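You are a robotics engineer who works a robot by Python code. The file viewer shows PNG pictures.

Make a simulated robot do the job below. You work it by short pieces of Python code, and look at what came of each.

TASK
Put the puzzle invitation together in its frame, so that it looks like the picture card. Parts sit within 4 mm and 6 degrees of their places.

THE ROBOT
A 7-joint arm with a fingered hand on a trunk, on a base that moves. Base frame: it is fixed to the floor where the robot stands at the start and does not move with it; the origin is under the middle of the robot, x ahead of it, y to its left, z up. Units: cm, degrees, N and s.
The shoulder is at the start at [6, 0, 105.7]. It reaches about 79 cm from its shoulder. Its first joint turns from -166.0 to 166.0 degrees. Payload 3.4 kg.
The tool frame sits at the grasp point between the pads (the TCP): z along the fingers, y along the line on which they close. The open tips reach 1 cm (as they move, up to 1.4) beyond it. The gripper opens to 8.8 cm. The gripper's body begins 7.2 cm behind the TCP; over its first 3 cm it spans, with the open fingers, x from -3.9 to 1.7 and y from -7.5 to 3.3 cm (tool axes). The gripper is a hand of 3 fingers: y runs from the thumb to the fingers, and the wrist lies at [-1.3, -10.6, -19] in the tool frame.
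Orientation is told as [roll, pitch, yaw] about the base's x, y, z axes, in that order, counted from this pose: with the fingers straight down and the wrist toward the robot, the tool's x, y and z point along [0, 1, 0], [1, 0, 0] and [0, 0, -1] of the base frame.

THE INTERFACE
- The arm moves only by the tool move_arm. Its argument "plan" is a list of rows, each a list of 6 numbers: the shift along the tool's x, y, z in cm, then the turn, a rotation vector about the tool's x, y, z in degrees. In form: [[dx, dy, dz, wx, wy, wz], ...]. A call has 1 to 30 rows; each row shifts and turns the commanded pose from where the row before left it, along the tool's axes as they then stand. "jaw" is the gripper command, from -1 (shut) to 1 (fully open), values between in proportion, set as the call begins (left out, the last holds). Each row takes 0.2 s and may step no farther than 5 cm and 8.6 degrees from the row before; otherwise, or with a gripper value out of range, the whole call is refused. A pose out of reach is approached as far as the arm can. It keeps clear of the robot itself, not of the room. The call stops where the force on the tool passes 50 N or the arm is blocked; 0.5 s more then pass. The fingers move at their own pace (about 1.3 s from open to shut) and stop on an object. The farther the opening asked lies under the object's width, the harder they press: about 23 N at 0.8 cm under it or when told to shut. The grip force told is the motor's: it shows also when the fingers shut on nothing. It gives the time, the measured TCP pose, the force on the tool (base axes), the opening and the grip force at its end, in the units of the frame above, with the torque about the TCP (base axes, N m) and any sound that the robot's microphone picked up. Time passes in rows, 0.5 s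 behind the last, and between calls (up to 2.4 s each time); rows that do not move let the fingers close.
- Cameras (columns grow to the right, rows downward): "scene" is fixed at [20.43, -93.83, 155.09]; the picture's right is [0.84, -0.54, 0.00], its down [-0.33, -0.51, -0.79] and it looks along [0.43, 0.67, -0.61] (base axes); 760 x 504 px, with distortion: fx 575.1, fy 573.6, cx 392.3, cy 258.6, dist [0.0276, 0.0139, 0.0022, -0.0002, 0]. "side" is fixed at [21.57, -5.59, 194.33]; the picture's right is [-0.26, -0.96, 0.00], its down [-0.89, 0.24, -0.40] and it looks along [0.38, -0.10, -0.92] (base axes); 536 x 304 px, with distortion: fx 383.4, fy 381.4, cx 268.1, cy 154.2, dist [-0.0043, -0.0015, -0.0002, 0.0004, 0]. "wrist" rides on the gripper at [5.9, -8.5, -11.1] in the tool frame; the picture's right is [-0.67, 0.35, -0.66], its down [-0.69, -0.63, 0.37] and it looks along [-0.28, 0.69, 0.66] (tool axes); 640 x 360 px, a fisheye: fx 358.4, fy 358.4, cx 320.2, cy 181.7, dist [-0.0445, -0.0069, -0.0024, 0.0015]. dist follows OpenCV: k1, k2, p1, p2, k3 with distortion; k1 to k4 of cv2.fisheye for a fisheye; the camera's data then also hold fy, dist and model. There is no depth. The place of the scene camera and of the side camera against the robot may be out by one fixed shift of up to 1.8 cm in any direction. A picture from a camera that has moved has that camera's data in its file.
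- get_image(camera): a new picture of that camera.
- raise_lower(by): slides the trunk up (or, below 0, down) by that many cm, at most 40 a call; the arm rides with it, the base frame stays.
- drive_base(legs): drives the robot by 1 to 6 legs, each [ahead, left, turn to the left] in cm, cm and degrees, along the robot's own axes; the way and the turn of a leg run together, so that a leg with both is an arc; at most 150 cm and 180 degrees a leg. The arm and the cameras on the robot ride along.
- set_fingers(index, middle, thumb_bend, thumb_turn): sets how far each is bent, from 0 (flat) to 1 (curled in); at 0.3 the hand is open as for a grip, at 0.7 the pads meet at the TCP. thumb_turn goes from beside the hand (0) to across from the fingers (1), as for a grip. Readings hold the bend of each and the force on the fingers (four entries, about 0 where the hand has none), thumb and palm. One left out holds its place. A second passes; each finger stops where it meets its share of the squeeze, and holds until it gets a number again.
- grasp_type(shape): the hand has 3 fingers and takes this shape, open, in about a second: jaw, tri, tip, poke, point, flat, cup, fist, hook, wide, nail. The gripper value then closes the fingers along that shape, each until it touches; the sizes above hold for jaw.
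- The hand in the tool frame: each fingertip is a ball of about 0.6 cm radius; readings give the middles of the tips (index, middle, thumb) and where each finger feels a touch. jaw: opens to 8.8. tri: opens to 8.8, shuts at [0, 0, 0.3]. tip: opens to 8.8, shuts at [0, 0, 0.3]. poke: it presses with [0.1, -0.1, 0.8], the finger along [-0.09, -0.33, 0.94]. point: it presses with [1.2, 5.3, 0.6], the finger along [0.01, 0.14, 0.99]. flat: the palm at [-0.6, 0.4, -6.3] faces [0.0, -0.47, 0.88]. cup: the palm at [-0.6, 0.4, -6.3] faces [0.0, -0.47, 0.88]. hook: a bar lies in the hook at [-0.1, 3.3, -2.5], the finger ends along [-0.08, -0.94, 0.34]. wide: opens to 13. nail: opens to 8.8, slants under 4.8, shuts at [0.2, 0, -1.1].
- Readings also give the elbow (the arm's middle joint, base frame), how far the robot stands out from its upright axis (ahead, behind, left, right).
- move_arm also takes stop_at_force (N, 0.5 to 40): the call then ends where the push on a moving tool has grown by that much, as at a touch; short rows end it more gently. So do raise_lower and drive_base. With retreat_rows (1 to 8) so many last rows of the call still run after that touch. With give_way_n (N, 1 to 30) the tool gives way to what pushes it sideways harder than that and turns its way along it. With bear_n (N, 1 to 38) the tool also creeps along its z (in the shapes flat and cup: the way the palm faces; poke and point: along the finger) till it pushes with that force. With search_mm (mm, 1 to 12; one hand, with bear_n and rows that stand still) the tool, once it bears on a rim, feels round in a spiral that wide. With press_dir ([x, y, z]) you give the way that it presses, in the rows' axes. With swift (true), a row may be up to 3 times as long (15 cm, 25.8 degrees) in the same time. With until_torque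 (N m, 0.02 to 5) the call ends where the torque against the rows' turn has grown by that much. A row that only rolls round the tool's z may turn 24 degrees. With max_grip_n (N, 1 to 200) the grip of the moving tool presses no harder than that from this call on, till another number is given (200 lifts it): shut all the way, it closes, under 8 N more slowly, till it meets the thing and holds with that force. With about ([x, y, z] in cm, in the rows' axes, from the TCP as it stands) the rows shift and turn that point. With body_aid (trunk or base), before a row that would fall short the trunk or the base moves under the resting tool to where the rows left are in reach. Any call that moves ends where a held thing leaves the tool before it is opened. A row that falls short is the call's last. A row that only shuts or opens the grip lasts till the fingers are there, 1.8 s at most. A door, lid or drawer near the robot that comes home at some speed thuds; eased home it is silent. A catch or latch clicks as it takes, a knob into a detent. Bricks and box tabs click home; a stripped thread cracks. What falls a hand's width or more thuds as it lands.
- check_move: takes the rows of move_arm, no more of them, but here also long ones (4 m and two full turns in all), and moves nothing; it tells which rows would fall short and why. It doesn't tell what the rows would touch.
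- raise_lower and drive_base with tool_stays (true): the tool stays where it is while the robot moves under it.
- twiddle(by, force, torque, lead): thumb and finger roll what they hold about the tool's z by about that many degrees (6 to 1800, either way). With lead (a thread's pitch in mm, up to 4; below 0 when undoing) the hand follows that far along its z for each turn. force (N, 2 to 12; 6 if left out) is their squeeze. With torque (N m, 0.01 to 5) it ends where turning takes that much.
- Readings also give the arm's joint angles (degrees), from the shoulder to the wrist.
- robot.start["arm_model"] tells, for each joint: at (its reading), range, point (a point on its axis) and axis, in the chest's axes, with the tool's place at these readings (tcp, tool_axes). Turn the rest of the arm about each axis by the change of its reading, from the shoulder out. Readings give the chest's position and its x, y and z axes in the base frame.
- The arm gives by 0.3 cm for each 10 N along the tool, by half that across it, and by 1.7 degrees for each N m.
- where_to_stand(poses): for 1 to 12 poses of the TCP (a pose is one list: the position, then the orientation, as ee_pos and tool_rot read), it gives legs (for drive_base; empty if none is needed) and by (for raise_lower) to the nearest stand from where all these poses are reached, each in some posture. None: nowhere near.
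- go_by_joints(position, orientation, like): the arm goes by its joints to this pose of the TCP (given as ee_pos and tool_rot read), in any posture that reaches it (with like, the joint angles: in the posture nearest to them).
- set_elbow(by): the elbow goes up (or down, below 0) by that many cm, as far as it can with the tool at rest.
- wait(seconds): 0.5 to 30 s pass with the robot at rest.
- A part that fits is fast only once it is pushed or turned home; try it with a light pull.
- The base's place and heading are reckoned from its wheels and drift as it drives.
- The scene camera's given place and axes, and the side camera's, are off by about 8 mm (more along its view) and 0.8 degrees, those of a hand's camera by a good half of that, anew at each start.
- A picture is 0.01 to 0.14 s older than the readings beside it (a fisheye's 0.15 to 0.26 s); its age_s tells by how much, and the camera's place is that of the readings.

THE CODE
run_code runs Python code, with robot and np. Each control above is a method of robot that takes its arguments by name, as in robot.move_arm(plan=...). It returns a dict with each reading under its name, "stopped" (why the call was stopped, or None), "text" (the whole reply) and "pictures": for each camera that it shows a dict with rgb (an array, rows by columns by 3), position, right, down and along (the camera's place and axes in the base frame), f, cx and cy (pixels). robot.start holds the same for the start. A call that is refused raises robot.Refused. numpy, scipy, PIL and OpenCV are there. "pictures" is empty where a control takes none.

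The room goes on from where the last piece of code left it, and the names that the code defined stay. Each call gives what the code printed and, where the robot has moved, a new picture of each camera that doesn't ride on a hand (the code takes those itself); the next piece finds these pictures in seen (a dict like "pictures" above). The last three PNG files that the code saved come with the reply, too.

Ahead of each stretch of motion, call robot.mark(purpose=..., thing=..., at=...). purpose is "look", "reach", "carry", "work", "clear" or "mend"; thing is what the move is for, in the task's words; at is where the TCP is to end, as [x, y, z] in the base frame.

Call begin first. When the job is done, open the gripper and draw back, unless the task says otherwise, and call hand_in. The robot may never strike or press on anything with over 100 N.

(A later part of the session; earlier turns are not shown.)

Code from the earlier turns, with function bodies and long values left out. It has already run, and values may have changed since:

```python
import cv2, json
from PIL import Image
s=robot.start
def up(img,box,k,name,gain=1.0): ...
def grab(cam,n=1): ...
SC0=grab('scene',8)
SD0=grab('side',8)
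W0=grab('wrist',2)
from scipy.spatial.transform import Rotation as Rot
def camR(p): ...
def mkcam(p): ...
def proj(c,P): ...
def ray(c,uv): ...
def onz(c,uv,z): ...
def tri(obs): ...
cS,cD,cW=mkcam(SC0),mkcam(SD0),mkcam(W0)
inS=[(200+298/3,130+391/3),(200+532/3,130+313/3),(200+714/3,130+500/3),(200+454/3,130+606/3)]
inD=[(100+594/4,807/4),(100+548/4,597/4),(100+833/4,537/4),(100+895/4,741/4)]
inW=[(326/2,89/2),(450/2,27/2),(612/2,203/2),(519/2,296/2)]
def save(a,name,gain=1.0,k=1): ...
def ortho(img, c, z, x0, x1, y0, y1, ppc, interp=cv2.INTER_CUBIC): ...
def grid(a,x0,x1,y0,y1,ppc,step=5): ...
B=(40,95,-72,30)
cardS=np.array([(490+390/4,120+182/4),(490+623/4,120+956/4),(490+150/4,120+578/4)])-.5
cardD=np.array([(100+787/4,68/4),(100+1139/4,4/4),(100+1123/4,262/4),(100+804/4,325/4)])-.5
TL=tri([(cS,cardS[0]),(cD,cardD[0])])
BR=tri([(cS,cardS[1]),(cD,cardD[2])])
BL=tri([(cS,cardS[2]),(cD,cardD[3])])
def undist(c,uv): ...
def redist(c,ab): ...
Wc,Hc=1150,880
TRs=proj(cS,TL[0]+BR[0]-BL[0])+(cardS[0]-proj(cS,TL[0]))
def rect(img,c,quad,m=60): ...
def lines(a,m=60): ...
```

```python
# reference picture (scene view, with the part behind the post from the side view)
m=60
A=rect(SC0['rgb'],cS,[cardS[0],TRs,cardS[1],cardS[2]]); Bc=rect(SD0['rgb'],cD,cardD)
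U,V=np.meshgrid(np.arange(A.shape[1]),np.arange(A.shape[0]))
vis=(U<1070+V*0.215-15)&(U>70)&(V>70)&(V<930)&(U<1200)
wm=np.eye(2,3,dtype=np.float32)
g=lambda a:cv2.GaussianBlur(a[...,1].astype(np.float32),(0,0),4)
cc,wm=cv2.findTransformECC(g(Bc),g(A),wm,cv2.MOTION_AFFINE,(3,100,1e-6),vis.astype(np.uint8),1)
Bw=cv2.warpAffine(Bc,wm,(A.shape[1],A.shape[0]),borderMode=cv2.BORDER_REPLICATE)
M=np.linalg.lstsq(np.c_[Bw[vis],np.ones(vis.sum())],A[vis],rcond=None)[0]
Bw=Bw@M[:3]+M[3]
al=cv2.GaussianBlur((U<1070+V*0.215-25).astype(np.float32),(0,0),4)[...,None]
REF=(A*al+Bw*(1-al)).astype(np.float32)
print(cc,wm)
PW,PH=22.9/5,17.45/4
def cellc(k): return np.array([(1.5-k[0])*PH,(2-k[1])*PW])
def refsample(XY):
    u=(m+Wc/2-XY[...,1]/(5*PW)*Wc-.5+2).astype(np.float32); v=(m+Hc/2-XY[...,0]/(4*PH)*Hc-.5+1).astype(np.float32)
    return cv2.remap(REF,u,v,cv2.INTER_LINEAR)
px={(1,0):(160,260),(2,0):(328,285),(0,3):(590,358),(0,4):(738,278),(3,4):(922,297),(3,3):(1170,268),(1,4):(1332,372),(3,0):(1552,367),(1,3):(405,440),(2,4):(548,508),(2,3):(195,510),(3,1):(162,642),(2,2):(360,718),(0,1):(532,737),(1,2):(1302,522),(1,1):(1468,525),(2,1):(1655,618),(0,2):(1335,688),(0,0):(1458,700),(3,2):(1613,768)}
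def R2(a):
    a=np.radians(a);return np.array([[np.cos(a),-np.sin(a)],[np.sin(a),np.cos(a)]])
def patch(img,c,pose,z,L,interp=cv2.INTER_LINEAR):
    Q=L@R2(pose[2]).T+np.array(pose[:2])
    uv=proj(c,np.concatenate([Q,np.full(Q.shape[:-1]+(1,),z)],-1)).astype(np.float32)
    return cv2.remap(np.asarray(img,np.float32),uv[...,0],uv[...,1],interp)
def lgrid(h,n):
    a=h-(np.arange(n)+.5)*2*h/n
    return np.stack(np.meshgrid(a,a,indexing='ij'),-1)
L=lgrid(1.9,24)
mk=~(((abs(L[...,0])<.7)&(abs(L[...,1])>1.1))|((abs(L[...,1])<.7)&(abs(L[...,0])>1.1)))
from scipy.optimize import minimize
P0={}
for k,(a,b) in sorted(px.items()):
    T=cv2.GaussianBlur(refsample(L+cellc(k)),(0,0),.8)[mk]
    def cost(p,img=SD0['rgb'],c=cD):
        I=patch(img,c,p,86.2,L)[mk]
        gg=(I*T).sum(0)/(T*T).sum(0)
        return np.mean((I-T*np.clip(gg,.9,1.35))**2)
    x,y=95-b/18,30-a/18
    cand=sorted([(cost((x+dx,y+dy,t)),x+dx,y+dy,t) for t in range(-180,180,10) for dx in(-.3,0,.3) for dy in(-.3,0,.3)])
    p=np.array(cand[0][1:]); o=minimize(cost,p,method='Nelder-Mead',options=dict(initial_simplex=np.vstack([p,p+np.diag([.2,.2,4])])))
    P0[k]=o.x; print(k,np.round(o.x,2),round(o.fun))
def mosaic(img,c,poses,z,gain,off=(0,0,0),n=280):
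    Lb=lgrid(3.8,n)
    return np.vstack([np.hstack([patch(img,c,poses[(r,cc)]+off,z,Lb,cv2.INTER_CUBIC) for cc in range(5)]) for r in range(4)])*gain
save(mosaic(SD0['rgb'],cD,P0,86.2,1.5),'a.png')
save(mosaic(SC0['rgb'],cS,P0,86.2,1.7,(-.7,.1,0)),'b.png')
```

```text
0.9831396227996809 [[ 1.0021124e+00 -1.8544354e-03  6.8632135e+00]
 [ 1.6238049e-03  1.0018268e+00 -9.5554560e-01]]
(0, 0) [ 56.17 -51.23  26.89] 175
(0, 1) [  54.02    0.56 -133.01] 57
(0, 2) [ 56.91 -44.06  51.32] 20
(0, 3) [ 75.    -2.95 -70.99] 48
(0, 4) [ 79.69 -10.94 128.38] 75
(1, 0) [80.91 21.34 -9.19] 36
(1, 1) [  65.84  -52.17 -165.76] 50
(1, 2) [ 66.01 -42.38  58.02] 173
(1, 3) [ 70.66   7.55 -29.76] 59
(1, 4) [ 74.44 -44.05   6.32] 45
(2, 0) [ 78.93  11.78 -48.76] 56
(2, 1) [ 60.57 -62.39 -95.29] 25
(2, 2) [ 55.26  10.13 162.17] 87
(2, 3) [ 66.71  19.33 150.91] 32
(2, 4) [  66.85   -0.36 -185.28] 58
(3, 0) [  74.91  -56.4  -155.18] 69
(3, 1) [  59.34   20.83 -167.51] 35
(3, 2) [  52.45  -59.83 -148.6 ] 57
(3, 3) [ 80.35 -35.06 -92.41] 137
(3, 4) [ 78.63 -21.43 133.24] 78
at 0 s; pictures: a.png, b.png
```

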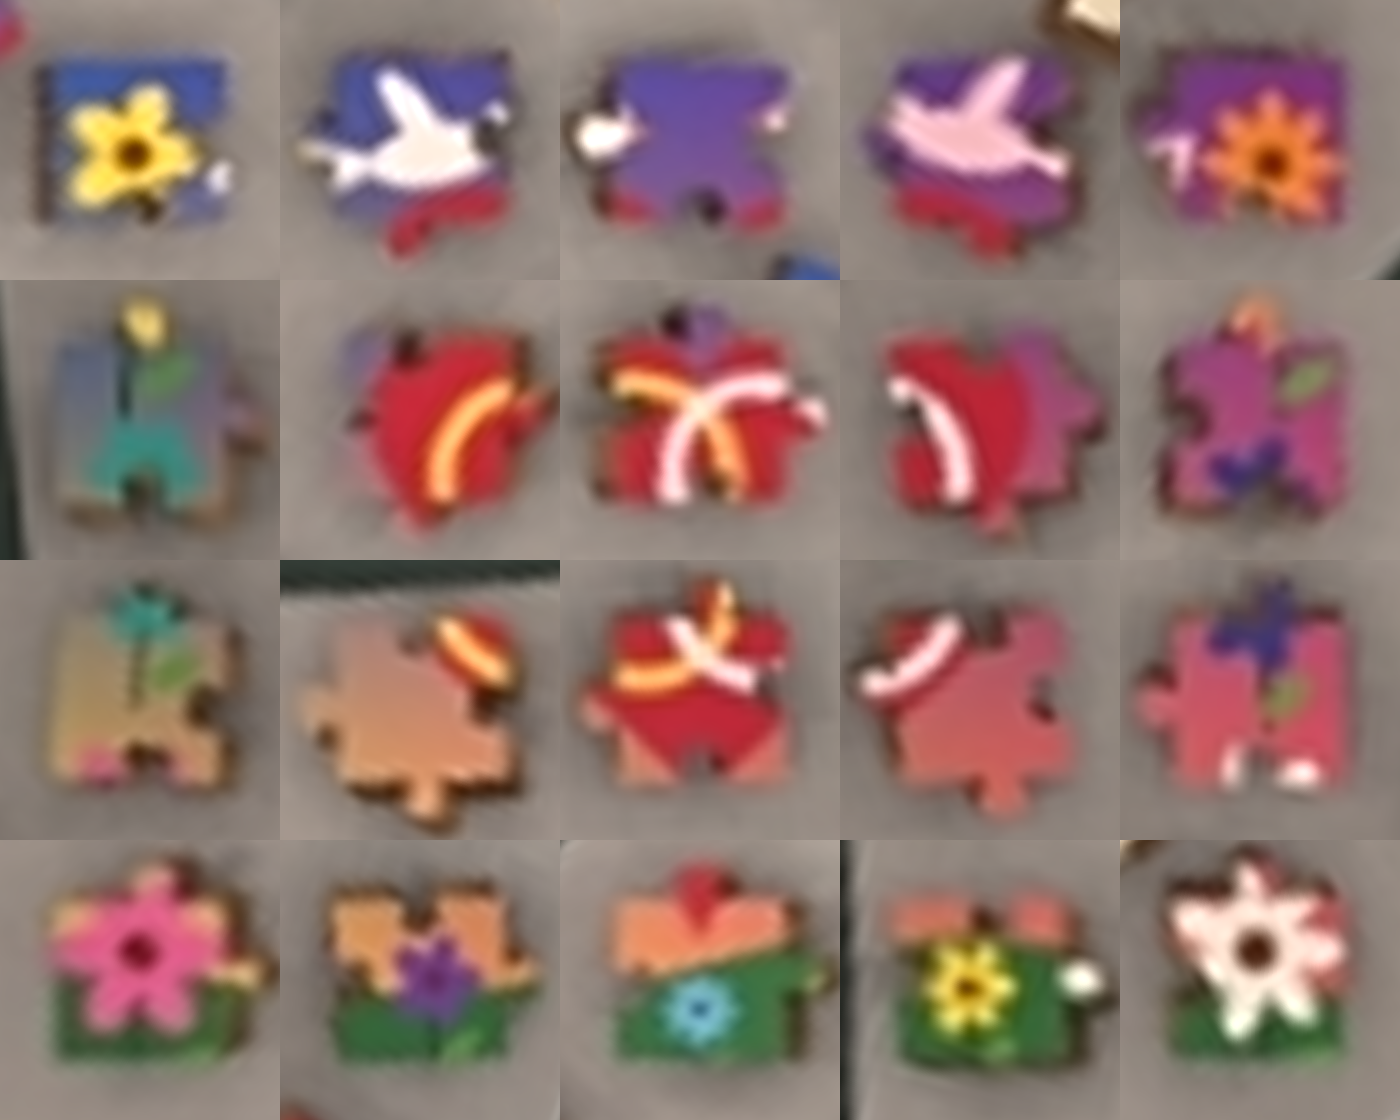

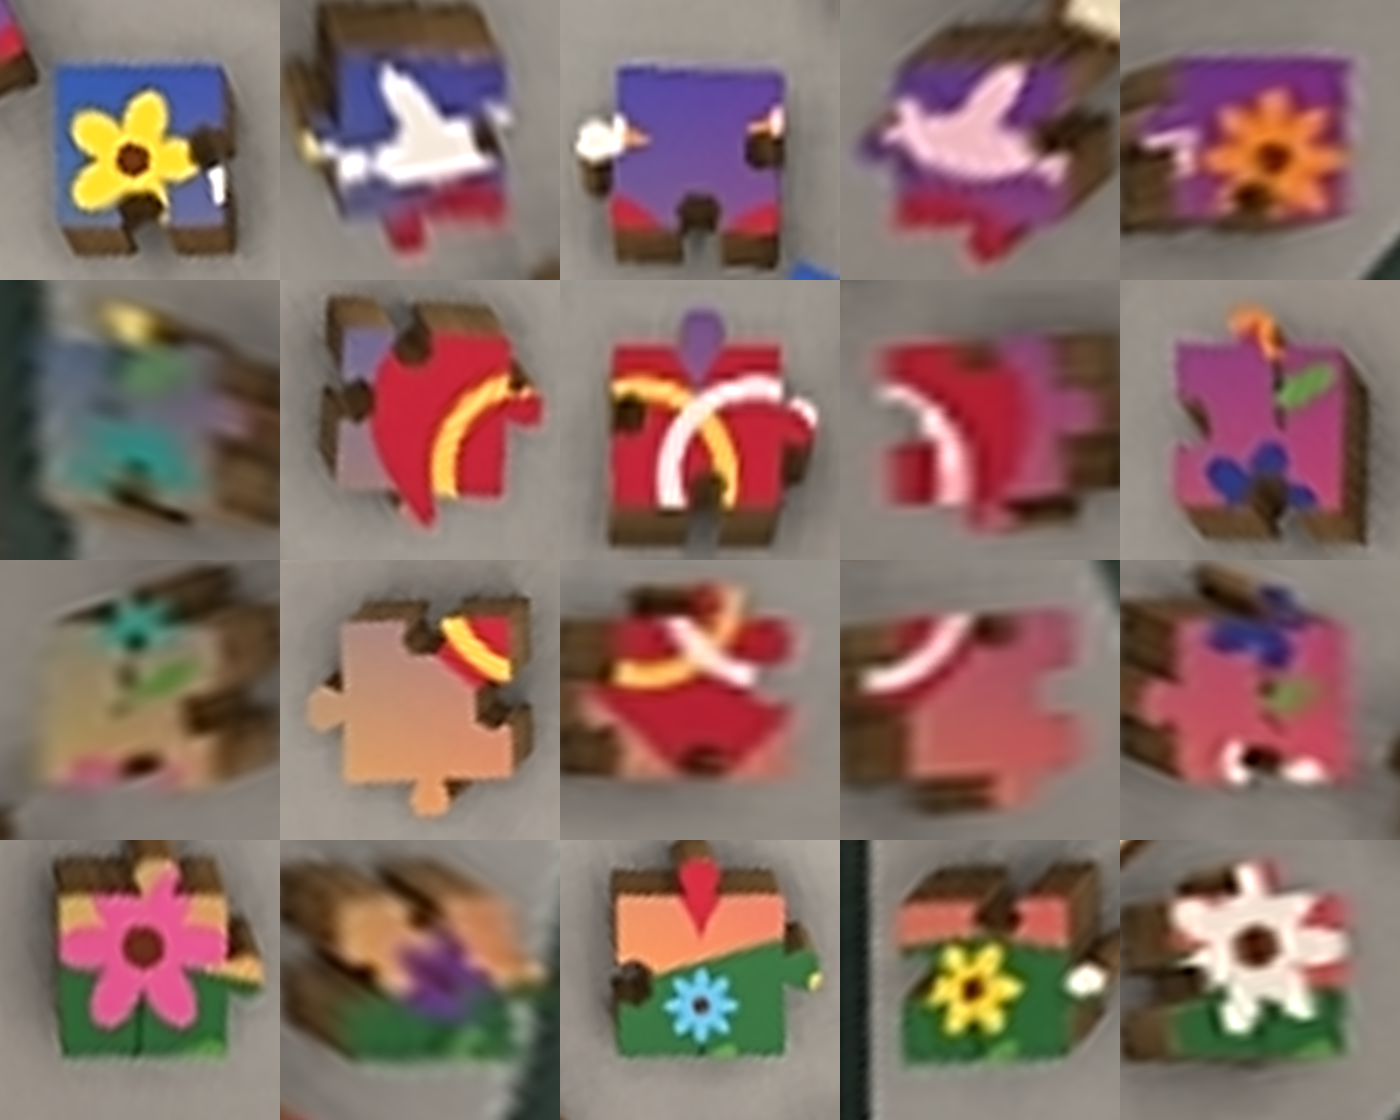

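```python
save(SD0['rgb'],'a.png',1.5,3); save(SC0['rgb'],'b.png',1.8,2)
print('post S', [np.round(onz(cS,np.array(uv,float),z),1) for uv in[(602,504),(640,504)] for z in(60,70,80,90)])
# vertical line intersection helper
def vline(c,a,b):
    n=np.cross(ray(c,np.array(a,float)),ray(c,np.array(b,float))); return n,c['t']
for a,b in[((602,504),(760,122)),((648,504),(760,262))]:
    n,t=vline(cS,a,b); print(n/np.linalg.norm(n))
for uv in[(150,450),(190,455),(210,500),(20,500),(112,355),(85,260)]:
    print(uv,[np.round(onz(cS,np.array(uv,float),z),1) for z in(0,25,45)])
am=s['arm_model']
AX=np.array(am['axis']);AX/=np.linalg.norm(AX,axis=1)[:,None];PT=np.array(am['point']);Q0=np.array(am['at']);RNG=np.array(am['range'])
def fk(q):
    R=np.eye(3);t=np.zeros(3);pts=[]
    for i in range(7):
        pts.append(R@PT[i]+t)
        Ri=Rot.from_rotvec(AX[i]*np.radians(q[i]-Q0[i])).as_matrix()
        t=R@(PT[i]-Ri@PT[i])+t; R=R@Ri
    return R@np.array(am['tcp'])+t,R@np.array(am['tool_axes']).T,np.array(pts)
print(fk(Q0)); print(fk(np.zeros(7)))
```

```text
post S [array([ 80.2, -67.6,  60. ]), array([ 74. , -70.3,  70. ]), array([ 67.7, -73.1,  80. ]), array([ 61.4, -75.9,  90. ]), array([ 85.8, -71. ,  60. ]), array([ 78.9, -73.4,  70. ]), array([ 72.1, -75.8,  80. ]), array([ 65.2, -78.2,  90. ])]
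[ 0.39973246 -0.91663058 -0.00152842]
[ 0.3321965  -0.9431143   0.01345029]
(150, 450) [array([14.6, 35.6,  0. ]), array([15.6, 14.7, 25. ]), array([16.3, -2. , 45. ])]
(190, 455) [array([24.3, 27.2,  0. ]), array([23.7,  7.7, 25. ]), array([23.2, -7.9, 45. ])]
(210, 500) [array([24.8,  9.6,  0. ]), array([24.1, -7. , 25. ]), array([ 23.5, -20.4,  45. ])]
(20, 500) [array([-19.7,  39.1,   0. ]), array([-13.2,  17.7,  25. ]), array([-8. ,  0.5, 45. ])]
(112, 355) [array([13.1, 83.4,  0. ]), array([14.3, 54.8, 25. ]), array([15.2, 32. , 45. ])]
(85, 260) [array([ 15.2, 149.1,   0. ]), array([ 16., 110.,  25.]), array([16.7, 78.6, 45. ])]
(array([ 22.74, -30.69,   9.57]), array([[-4.0e-04,  1.0e+00, -1.1e-03],
       [ 1.0e+00,  4.0e-04,  3.0e-04],
       [ 3.0e-04, -1.1e-03, -1.0e+00]]), array([[ 6.080e+00, -1.000e-02, -1.532e+01],
       [ 6.090e+00, -1.000e-02,  3.000e-02],
       [ 4.940e+00,  3.300e-01,  7.750e+00],
       [ 3.230e+00, -2.130e+00,  2.605e+01],
       [ 5.830e+00, -1.184e+01,  2.916e+01],
       [ 1.217e+01, -3.197e+01,  2.856e+01],
       [ 1.638e+01, -3.197e+01,  2.296e+01]]))
(array([ 9.11659177,  1.24806374, 78.66033686]), array([[ 1.97779064e-04, -7.98104879e-01,  6.02519536e-01],
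       [ 1.00000009e+00,  6.02691842e-05, -2.47543263e-04],
       [ 1.61404264e-04,  6.02519683e-01,  7.98104910e-01]]), array([[ 6.08000000e+00, -1.00000000e-02, -1.53200000e+01],
       [ 6.08972047e+00, -1.11538755e-02,  3.00001362e-02],
       [ 6.09938804e+00, -1.58033167e-02,  7.84257877e+00],
       [ 9.53445369e+00, -1.68632299e-02,  2.60652576e+01],
       [ 6.12070930e+00, -1.70801343e-02,  3.60182747e+01],
       [ 6.13772130e+00, -2.06648571e-02,  5.71315927e+01],
       [ 6.14070149e+00, -2.24425386e-02,  6.41375964e+01]]))
at 0 s; pictures: a.png, b.png
```

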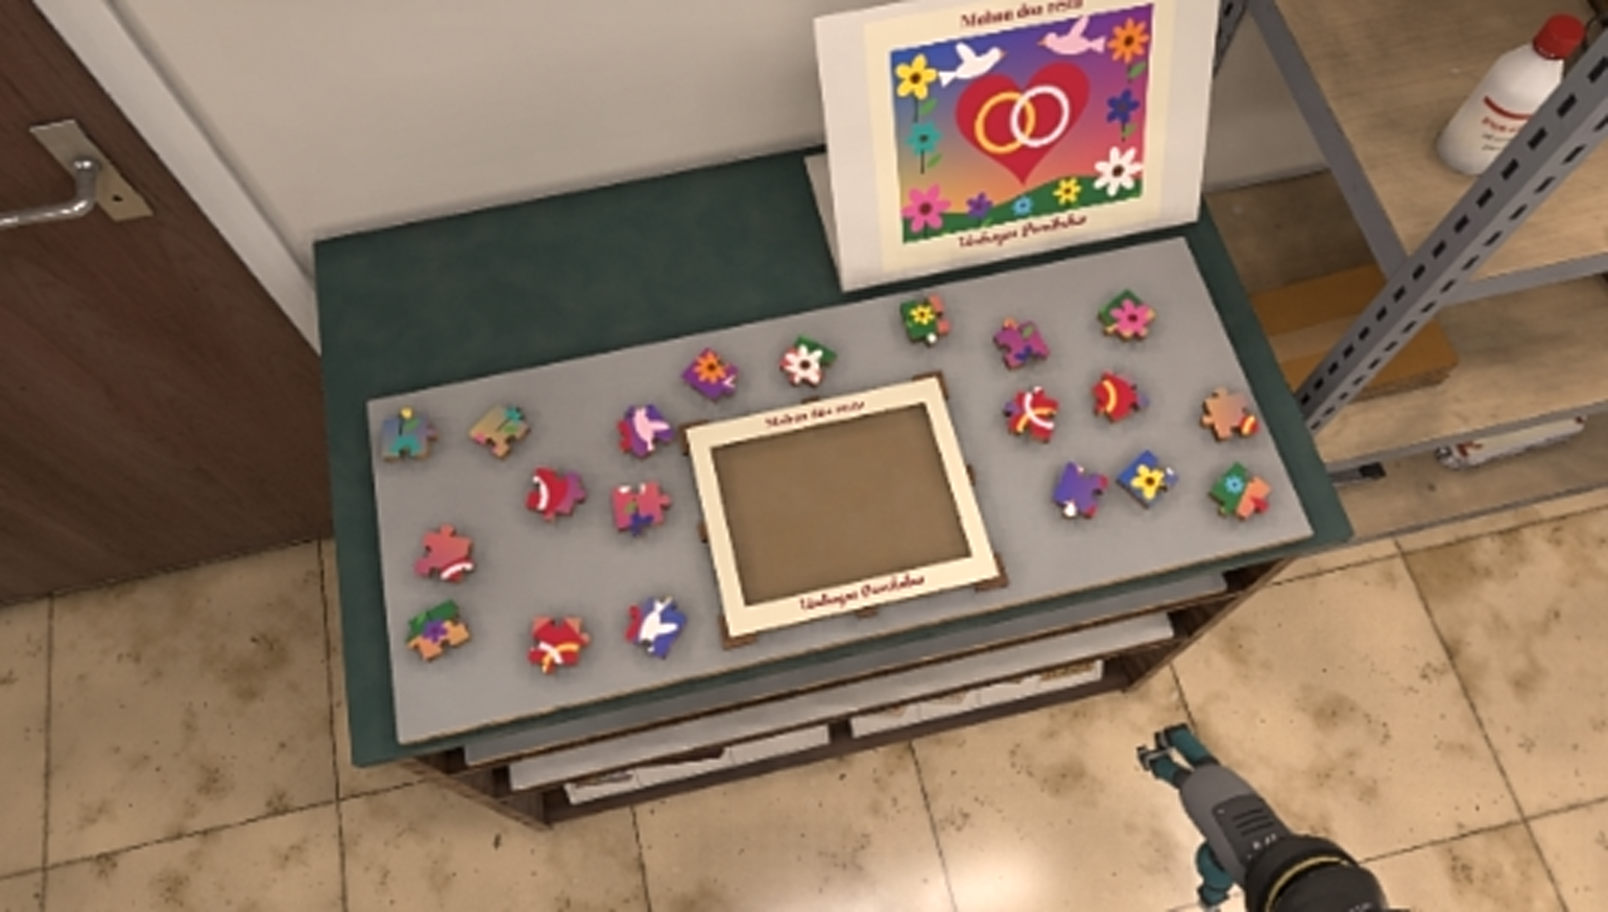

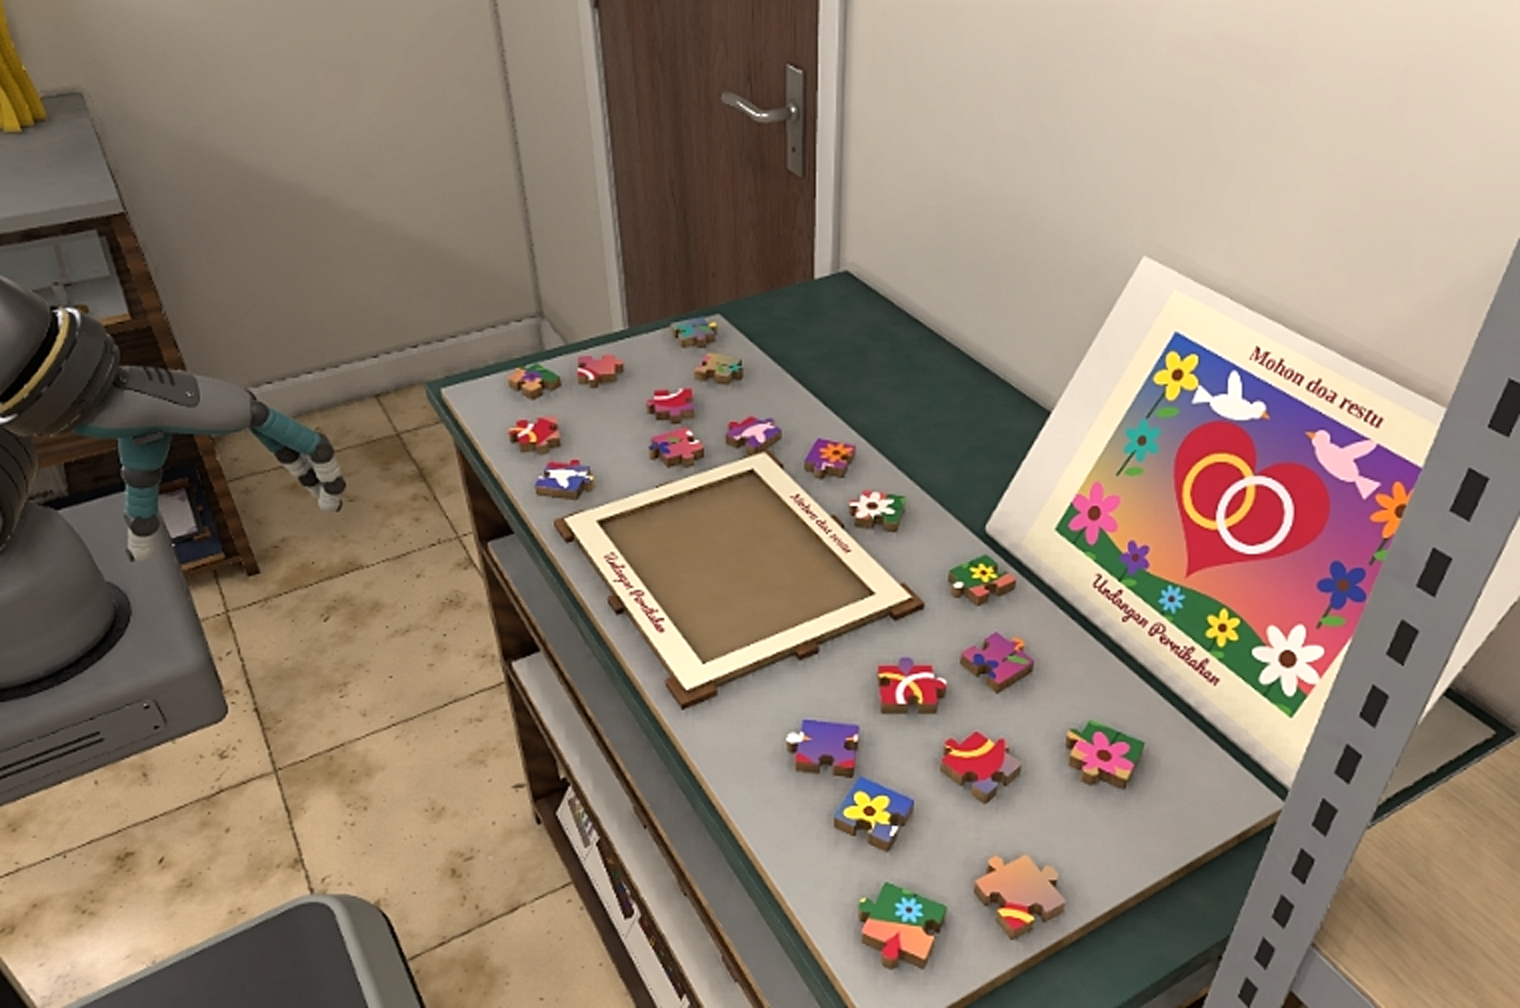

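```python
for uv in[(548,826),(1125,692),(1352,537),(357,766)]:
    print(uv,[np.round(onz(cD,np.array(uv)/3,z),1) for z in(0,84)])
print('foot S',onz(cS,np.array((540,828))/2,0))
n1,t1=vline(cS,(602,504),(760,122)); n2,t2=vline(cD,(1310/3,410/3),(1608/3,30/3))
print('post',np.linalg.solve([n1[:2],n2[:2]],[n1@(t1-[0,0,100]),n2@(t2-[0,0,100])]))
print('base corner',tri([(cS,np.array((190,455.))),(cW,np.array((125/2,600/2)))]))
R0=np.array([[0,1,0],[1,0,0],[0,0,-1.]]).T
def Rtool(rpy): return Rot.from_euler('xyz',rpy,degrees=True).as_matrix()@R0
WR=np.array([-1.3,-10.6,-19])
PSI={(0,0):0,(0,1):-90,(0,2):-90,(0,3):0,(0,4):-90,(1,0):90,(1,1):90,(1,2):-90,(1,3):90,(1,4):-90,(2,0):90,(2,1):0,(2,2):-90,(2,3):-90,(2,4):-90,(3,0):90,(3,1):-90,(3,2):90,(3,3):90,(3,4):-90}
wrap=lambda a:(a+180)%360-180
FR=np.array([61.7,-20.0,-2.2])
def cellpose(k,F=None):
    F=FR if F is None else F
    return np.r_[F[:2]+R2(F[2])@cellc(k),F[2]]
for base in[(18,-15),(20,-13),(20,-17),(16,-30),(18,0)]:
    sh=np.array([base[0]+6,base[1],105.7]); out=[]
    for k in sorted(P0):
        y=wrap(PSI[k]+P0[k][2]); w=np.r_[P0[k][:2],88]+Rtool([0,0,y])@WR-sh
        w2=np.r_[cellpose(k)[:2],88]+Rtool([0,0,PSI[k]-2])@WR-sh
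        out.append('%s %.0f(%.0f)/%.0f(%.0f)'%(k,np.linalg.norm(w),wrap(y-np.degrees(np.arctan2(w[1],w[0]))),np.linalg.norm(w2),wrap(PSI[k]-2-np.degrees(np.arctan2(w2[1],w2[0])))))
    print(base,'  '.join(out))
```

```text
(548, 826) [array([51.6, 29.3,  0. ]), array([38.6, 14.2, 84. ])]
(1125, 692) [array([ 47.5, -69. ,   0. ]), array([ 36.3, -41.6,  84. ])]
(1352, 537) [array([  63. , -118.6,    0. ]), array([ 45.1, -69.8,  84. ])]
(357, 766) [array([69.4, 58.1,  0. ]), array([48.7, 30.5, 84. ])]
foot S [50.70043549 28.1218053   0.        ]
post [ 62.60248517 -75.34718691]
base corner (array([ 20.08930766, -22.09591622,  62.8733333 ]), [array([-14.6,   8.1]), array([  7.8, -11.8])])
(18, -15) (0, 0) 48(88)/34(-7)  (0, 1) 40(123)/45(-105)  (0, 2) 33(6)/44(-99)  (0, 3) 51(-96)/35(16)  (0, 4) 48(43)/43(-87)  (1, 0) 62(56)/42(97)  (1, 1) 47(-40)/42(103)  (1, 2) 40(3)/39(-100)  (1, 3) 44(44)/45(115)  (1, 4) 52(-62)/39(-87)  (2, 0) 51(20)/37(98)  (2, 1) 52(-50)/25(1)  (2, 2) 33(46)/35(-101)  (2, 3) 46(29)/34(-94)  (2, 4) 43(79)/34(-86)  (3, 0) 56(-30)/33(99)  (3, 1) 47(69)/32(-111)  (3, 2) 43(1)/36(114)  (3, 3) 50(22)/38(120)  (3, 4) 50(60)/30(-86)
(20, -13) (0, 0) 49(91)/32(-4)  (0, 1) 37(126)/42(-103)  (0, 2) 34(11)/41(-97)  (0, 3) 48(-95)/34(20)  (0, 4) 47(45)/41(-84)  (1, 0) 59(57)/40(100)  (1, 1) 46(-37)/41(107)  (1, 2) 39(7)/37(-97)  (1, 3) 42(45)/45(118)  (1, 4) 50(-59)/37(-83)  (2, 0) 49(21)/36(102)  (2, 1) 52(-47)/23(6)  (2, 2) 30(47)/33(-99)  (2, 3) 43(29)/32(-90)  (2, 4) 41(82)/33(-82)  (3, 0) 55(-27)/32(103)  (3, 1) 44(70)/30(-109)  (3, 2) 43(4)/35(118)  (3, 3) 49(25)/37(124)  (3, 4) 49(63)/28(-81)
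(20, -17) (0, 0) 46(89)/32(-11)  (0, 1) 38(120)/43(-108)  (0, 2) 31(6)/42(-102)  (0, 3) 50(-99)/33(14)  (0, 4) 46(40)/41(-90)  (1, 0) 61(54)/39(95)  (1, 1) 44(-41)/40(101)  (1, 2) 37(3)/38(-104)  (1, 3) 43(40)/43(113)  (1, 4) 49(-64)/37(-89)  (2, 0) 50(17)/35(95)  (2, 1) 49(-50)/23(-4)  (2, 2) 32(41)/34(-105)  (2, 3) 45(25)/33(-98)  (2, 4) 42(76)/32(-89)  (3, 0) 53(-30)/31(96)  (3, 1) 46(66)/31(-116)  (3, 2) 40(1)/33(112)  (3, 3) 48(21)/35(119)  (3, 4) 48(59)/28(-89)
(16, -30) (0, 0) 37(74)/40(-29)  (0, 1) 47(106)/52(-121)  (0, 2) 27(-21)/50(-116)  (0, 3) 61(-108)/36(-9)  (0, 4) 51(26)/46(-106)  (1, 0) 71(46)/44(77)  (1, 1) 42(-59)/43(83)  (1, 2) 35(-19)/46(-119)  (1, 3) 52(28)/43(95)  (1, 4) 50(-79)/42(-108)  (2, 0) 60(7)/40(76)  (2, 1) 44(-66)/30(-29)  (2, 2) 43(29)/42(-122)  (2, 3) 57(17)/40(-116)  (2, 4) 49(62)/38(-110)  (3, 0) 50(-45)/36(74)  (3, 1) 58(58)/41(-130)  (3, 2) 32(-17)/34(89)  (3, 3) 48(5)/34(96)  (3, 4) 50(43)/34(-112)
(18, 0) (0, 0) 62(95)/36(18)  (0, 1) 39(145)/44(-85)  (0, 2) 45(20)/44(-79)  (0, 3) 47(-79)/42(36)  (0, 4) 52(59)/47(-68)  (1, 0) 58(70)/46(116)  (1, 1) 57(-28)/49(121)  (1, 2) 50(18)/40(-78)  (1, 3) 43(63)/54(129)  (1, 4) 59(-49)/43(-66)  (2, 0) 48(37)/43(118)  (2, 1) 63(-40)/30(31)  (2, 2) 29(73)/36(-77)  (2, 3) 40(47)/37(-70)  (2, 4) 45(99)/39(-64)  (3, 0) 66(-19)/39(121)  (3, 1) 40(87)/31(-84)  (3, 2) 56(8)/44(131)  (3, 3) 58(36)/47(136)  (3, 4) 56(75)/35(-61)
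at 0 s; pictures: none, as the robot has not moved
```

```python
import pickle
LOG=[]; VIEWS=[]
def brief(r):
    print('t',r['time'],'pos',r['ee_pos'],'rot',r['tool_rot'],'F',r['force'],'T',r['ft_torque'],'w',r['width'],'g',r['grip_force'],'stop',r['stopped'])
    print('   q',r['joint angles'],'tips',r['fingertips'],'ff',r['finger forces'])
def keep(r):
    global ST
    ST={k:v for k,v in r.items() if k!='pictures'}; LOG.append(ST); return r
def look(tag,n=2):
    p=grab('wrist',n); v=dict(tag=tag,img=p['rgb'],cam=mkcam(p),st=ST); VIEWS.append(v); return v
keep(s); VIEWS.append(dict(tag='start',img=W0['rgb'],cam=cW,st=ST))
robot.mark(purpose='reach',thing='puzzle piece (top left corner)',at=[43,-44.6,115.2])
r=keep(robot.drive_base(legs=[[20.5,-14,0]])); print(r['text'])
v=look('drive'); save(v['img'],'w.png',1.6,2)
```

```text
time: 2.1
ee_pos: [43.02, -44.63, 115.25]
tool_rot: [0.0, -0.1, 0.0]
force: [0.6, 0.3, -0.3]
ft_torque: [-0.01, -0.03, 0.0]
width: 8.76
grip_force: 0.0
shape: jaw
bend: [0.3, 0.3, 0.3, 0.97]
finger forces: [0.1, 0.1, 0.0, 0.0, 0.0, 0.0]
fingertips: [[0.44, 4.92, 0.21], [-0.91, 5.0, 0.27], [0.04, -4.94, 0.15]]
joint angles: [16.6, -8.9, -56.4, 96.6, 28.5, 78.2, -76.9]
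elbow: [23.58, -16.09, 131.59]
trunk travel left (down, up): [-53.0, 6.0]
robot x, y, heading: [20.39, -13.92, 0.1]
stands out: [29.0, 26.7, 27.9, 36.2]
chest position: [20.28, -13.79, 105.57]
chest axes: [[1.0, -0.0005, 0.0007], [0.0005, 1.0, 0.0], [-0.0007, 0.0, 1.0]]
at 2 s; pictures: scene, side, w.png
```

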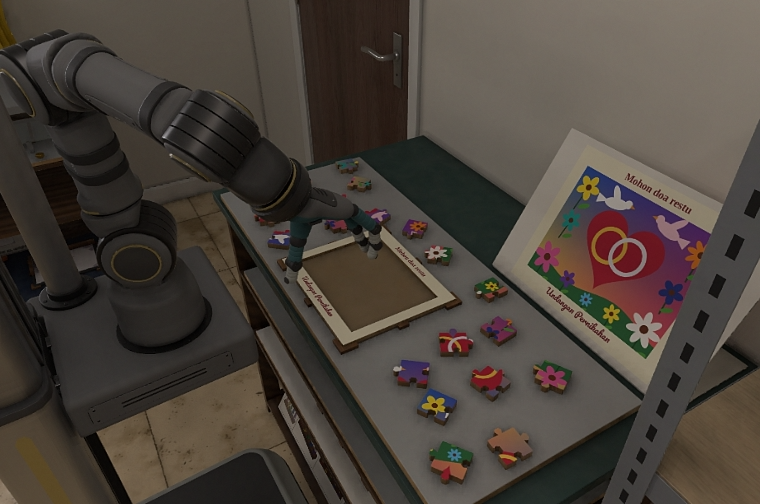

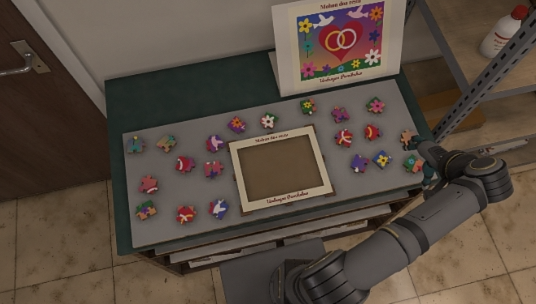

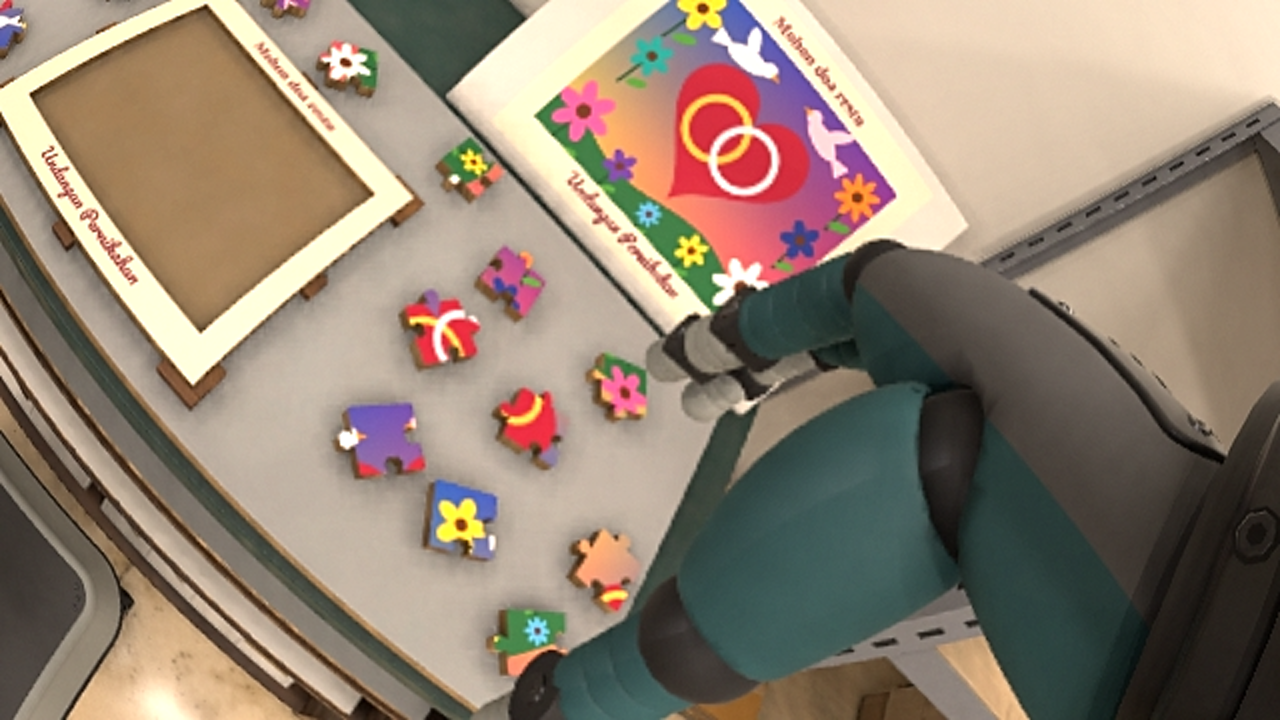

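```python
def fitref(img,c,k,p0,z,rad=1.0):
    T=cv2.GaussianBlur(refsample(L+cellc(k)),(0,0),.6)[mk]
    def cost(p):
        I=patch(img,c,p,z,L)[mk]; gg=(I*T).sum(0)/(T*T).sum(0)
        return np.mean((I-T*np.clip(gg,.85,1.5))**2)
    cand=sorted([(cost(p0+[dx,dy,0]),dx,dy) for dx in np.arange(-rad,rad+.01,.25) for dy in np.arange(-rad,rad+.01,.25)])
    p=p0+[cand[0][1],cand[0][2],0]; o=minimize(cost,p,method='Nelder-Mead',options=dict(initial_simplex=np.vstack([p,p+np.diag([.2,.2,3])])))
    return o.x,o.fun
for k in[(0,0),(0,2),(1,2),(1,1),(1,4),(3,3),(3,4)]:
    p,f=fitref(v['img'],v['cam'],k,P0[k],86.0,1.5); print(k,np.round(p,2),np.round(p-P0[k],2),round(f))
def curpose(): return np.array(ST['ee_pos'],float),Rtool(ST['tool_rot'])
def rows_from(poses,start=None):
    p,R=start if start is not None else curpose(); rows=[]
    for p2,R2_ in poses:
        rows.append([float(x) for x in np.r_[R.T@(p2-p),np.degrees(Rot.from_matrix(R.T@R2_).as_rotvec())]]); p,R=p2,R2_
    return rows
def bez(C,t):
    C=[np.array(c,float)[None]*np.ones((len(t),1)) for c in C]; t=t[:,None]
    while len(C)>1: C=[a*(1-t)+b*t for a,b in zip(C[:-1],C[1:])]
    return C[0]
def plan_path(goal,yaw,up0=0,up1=0,vmax=4.6,wmax=8.3,nmin=2,tilt=(0,0),hold=0.0,via=None):
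    # one flowing curve: leaves upward by up0, arrives from above by up1; the yaw runs along
    p,R=curpose(); rp=np.array(ST['tool_rot'],float); goal=np.array(goal,float)
    t=np.linspace(0,1,600)
    e=t*t*(3-2*t) if (up0 or up1) else t
    if hold: e2=np.clip((t-hold)/(1-hold),0,1); e=e2*e2*(3-2*e2)
    P=p+(goal-p)*e[:,None]
    if via is not None: P[:,:2]+=np.array(via)[None]*(4*e*(1-e))[:,None]
    P[:,2]=bez([[p[2]],[p[2]+up0],[goal[2]+up1],[goal[2]]],t)[:,0] if (up0 or up1) else P[:,2]
    A=rp+(np.r_[tilt,yaw]-rp)*e[:,None]
    d=np.maximum(np.linalg.norm(np.diff(P,axis=0),axis=1)/vmax,np.linalg.norm(np.diff(A,axis=0),axis=1)/wmax)
    S=np.r_[0,np.cumsum(d)]
    for n in range(nmin,31):
        w=np.minimum(1,np.minimum(np.arange(n)+1,n-np.arange(n))/ (2.5 if n<27 else 1.6))
        if w.sum()>=S[-1]*1.005: break
    sv=np.cumsum(w)/w.sum()*S[-1]
    poses=[(np.array([np.interp(x,S,P[:,i]) for i in range(3)]),Rtool([np.interp(x,S,A[:,i]) for i in range(3)])) for x in sv]
    return rows_from(poses)
def jawof(w): return float(np.clip(w/4.4-1,-1,1))
p00,_=fitref(v['img'],v['cam'],(0,0),P0[(0,0)],86.0,1.5)
rows=plan_path([p00[0],p00[1],91.5],p00[2],0.01,8)
print(len(rows)); print(robot.check_move(plan=rows)['text'])
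```

```text
(0, 0) [ 55.12 -50.41  27.32] [-1.05  0.82  0.43] 39
(0, 2) [ 55.83 -43.24  51.15] [-1.08  0.82 -0.17] 5
(1, 2) [ 65.1  -41.43  57.96] [-0.91  0.94 -0.05] 127
(1, 1) [  64.92  -51.36 -166.28] [-0.92  0.81 -0.51] 21
(1, 4) [ 73.57 -43.15   5.51] [-0.87  0.9  -0.82] 32
(3, 3) [ 79.45 -34.09 -91.79] [-0.9   0.97  0.62] 126
(3, 4) [ 77.75 -20.33 133.4 ] [-0.88  1.1   0.16] 89
8
every row is in reach
fingertips at the last pose, as now bent (base frame): [[59.3, -47.6, 91.3], [60.0, -48.8, 91.2], [50.7, -52.6, 91.4]]
at 2 s; pictures: scene, side
```

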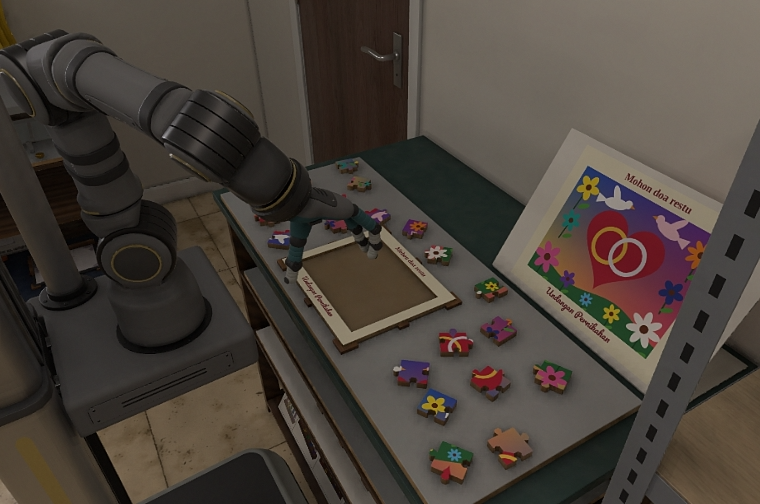

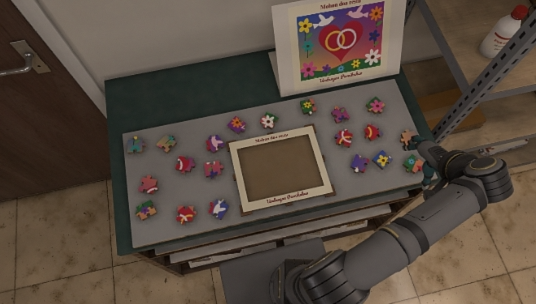

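```python
robot.mark(purpose='reach',thing='puzzle piece (top left corner)',at=[float(p00[0]),float(p00[1]),91.5])
r=keep(robot.move_arm(plan=rows,jaw=jawof(6.8))); brief(r)
v=look('hover00',3); save(v['img'],'w.png',1.4,2)
```

```text
t 4.3 pos [54.94, -50.17, 91.39] rot [0.0, -0.3, 27.2] F [0.2, 0.0, -1.1] T [0.01, -0.06, 0.01] w 6.68 g 0.0 stop None
   q [35.2, 45.7, -43.0, 85.0, 67.9, 80.6, -123.7] tips [[0.53, 4.1, 0.28], [-0.86, 4.01, 0.26], [-0.05, -4.04, 0.21]] ff [0.0, 0.0, 0.1, 0.1, 0.1, 0.0]
at 4 s; pictures: scene, side, w.png
```

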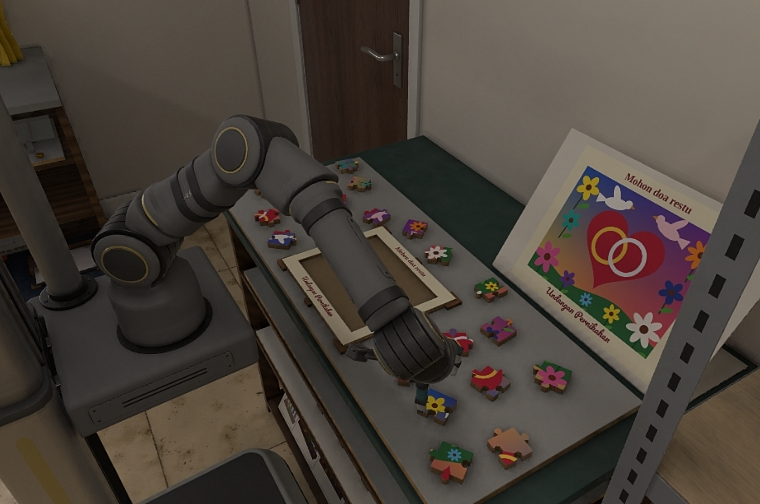

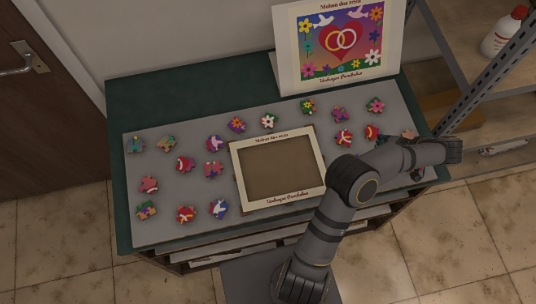

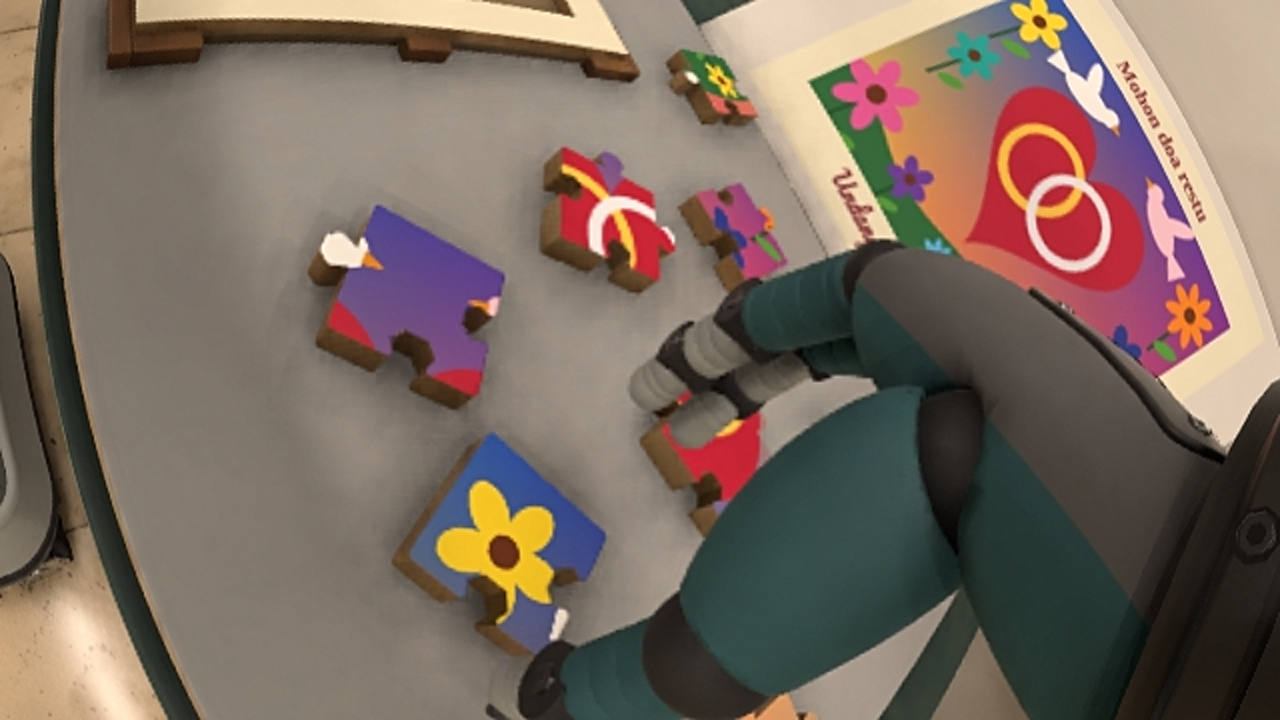

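```python
# nominal camera mount from the start reading
Rt0=Rtool(s['tool_rot']); 
def toolmount(vw):
    Rt=Rtool(vw['st']['tool_rot']); return Rt.T@vw['cam']['R'],Rt.T@(vw['cam']['t']-np.array(vw['st']['ee_pos']))
for vw in VIEWS:
    a,b=toolmount(vw); print(np.round(b,2),np.round(Rot.from_matrix(a).as_rotvec(degrees=True),2))
r=robot.get_image(camera='wrist'); print([k for k in r], r['pictures']['wrist']['position'], v['cam']['t'])
PZ={}
tiles=[]
for k in[(0,0),(0,2)]:
    p,f=fitref(v['img'],v['cam'],k,P0[k]+[-1,.8,0],86.0,1.); print(k,p,f); PZ[k]=p
    tiles.append(patch(v['img'],v['cam'],p,86.0,lgrid(3.6,720),cv2.INTER_CUBIC))
save(np.hstack(tiles),'a.png',1.5)
save(v['img'][90:340,140:390],'b.png',1.5,5)
```

```text
[  5.78  -8.48 -11.25] [-41.62  46.88 130.9 ]
[  5.95  -8.41 -11.05] [-41.48  46.96 130.86]
[  5.86  -8.48 -11.07] [-41.6   46.8  130.89]
['stopped', 'text', 'taken', 'pictures'] [ 44.67 -48.86 102.42] [ 44.67 -48.86 102.42]
(0, 0) [ 55.47145615 -50.56660777  27.23208649] 186.96864318847656
(0, 2) [ 56.1508498  -43.18578439  52.48056084] 9.538424491882324
at 4 s; pictures: a.png, b.png
```

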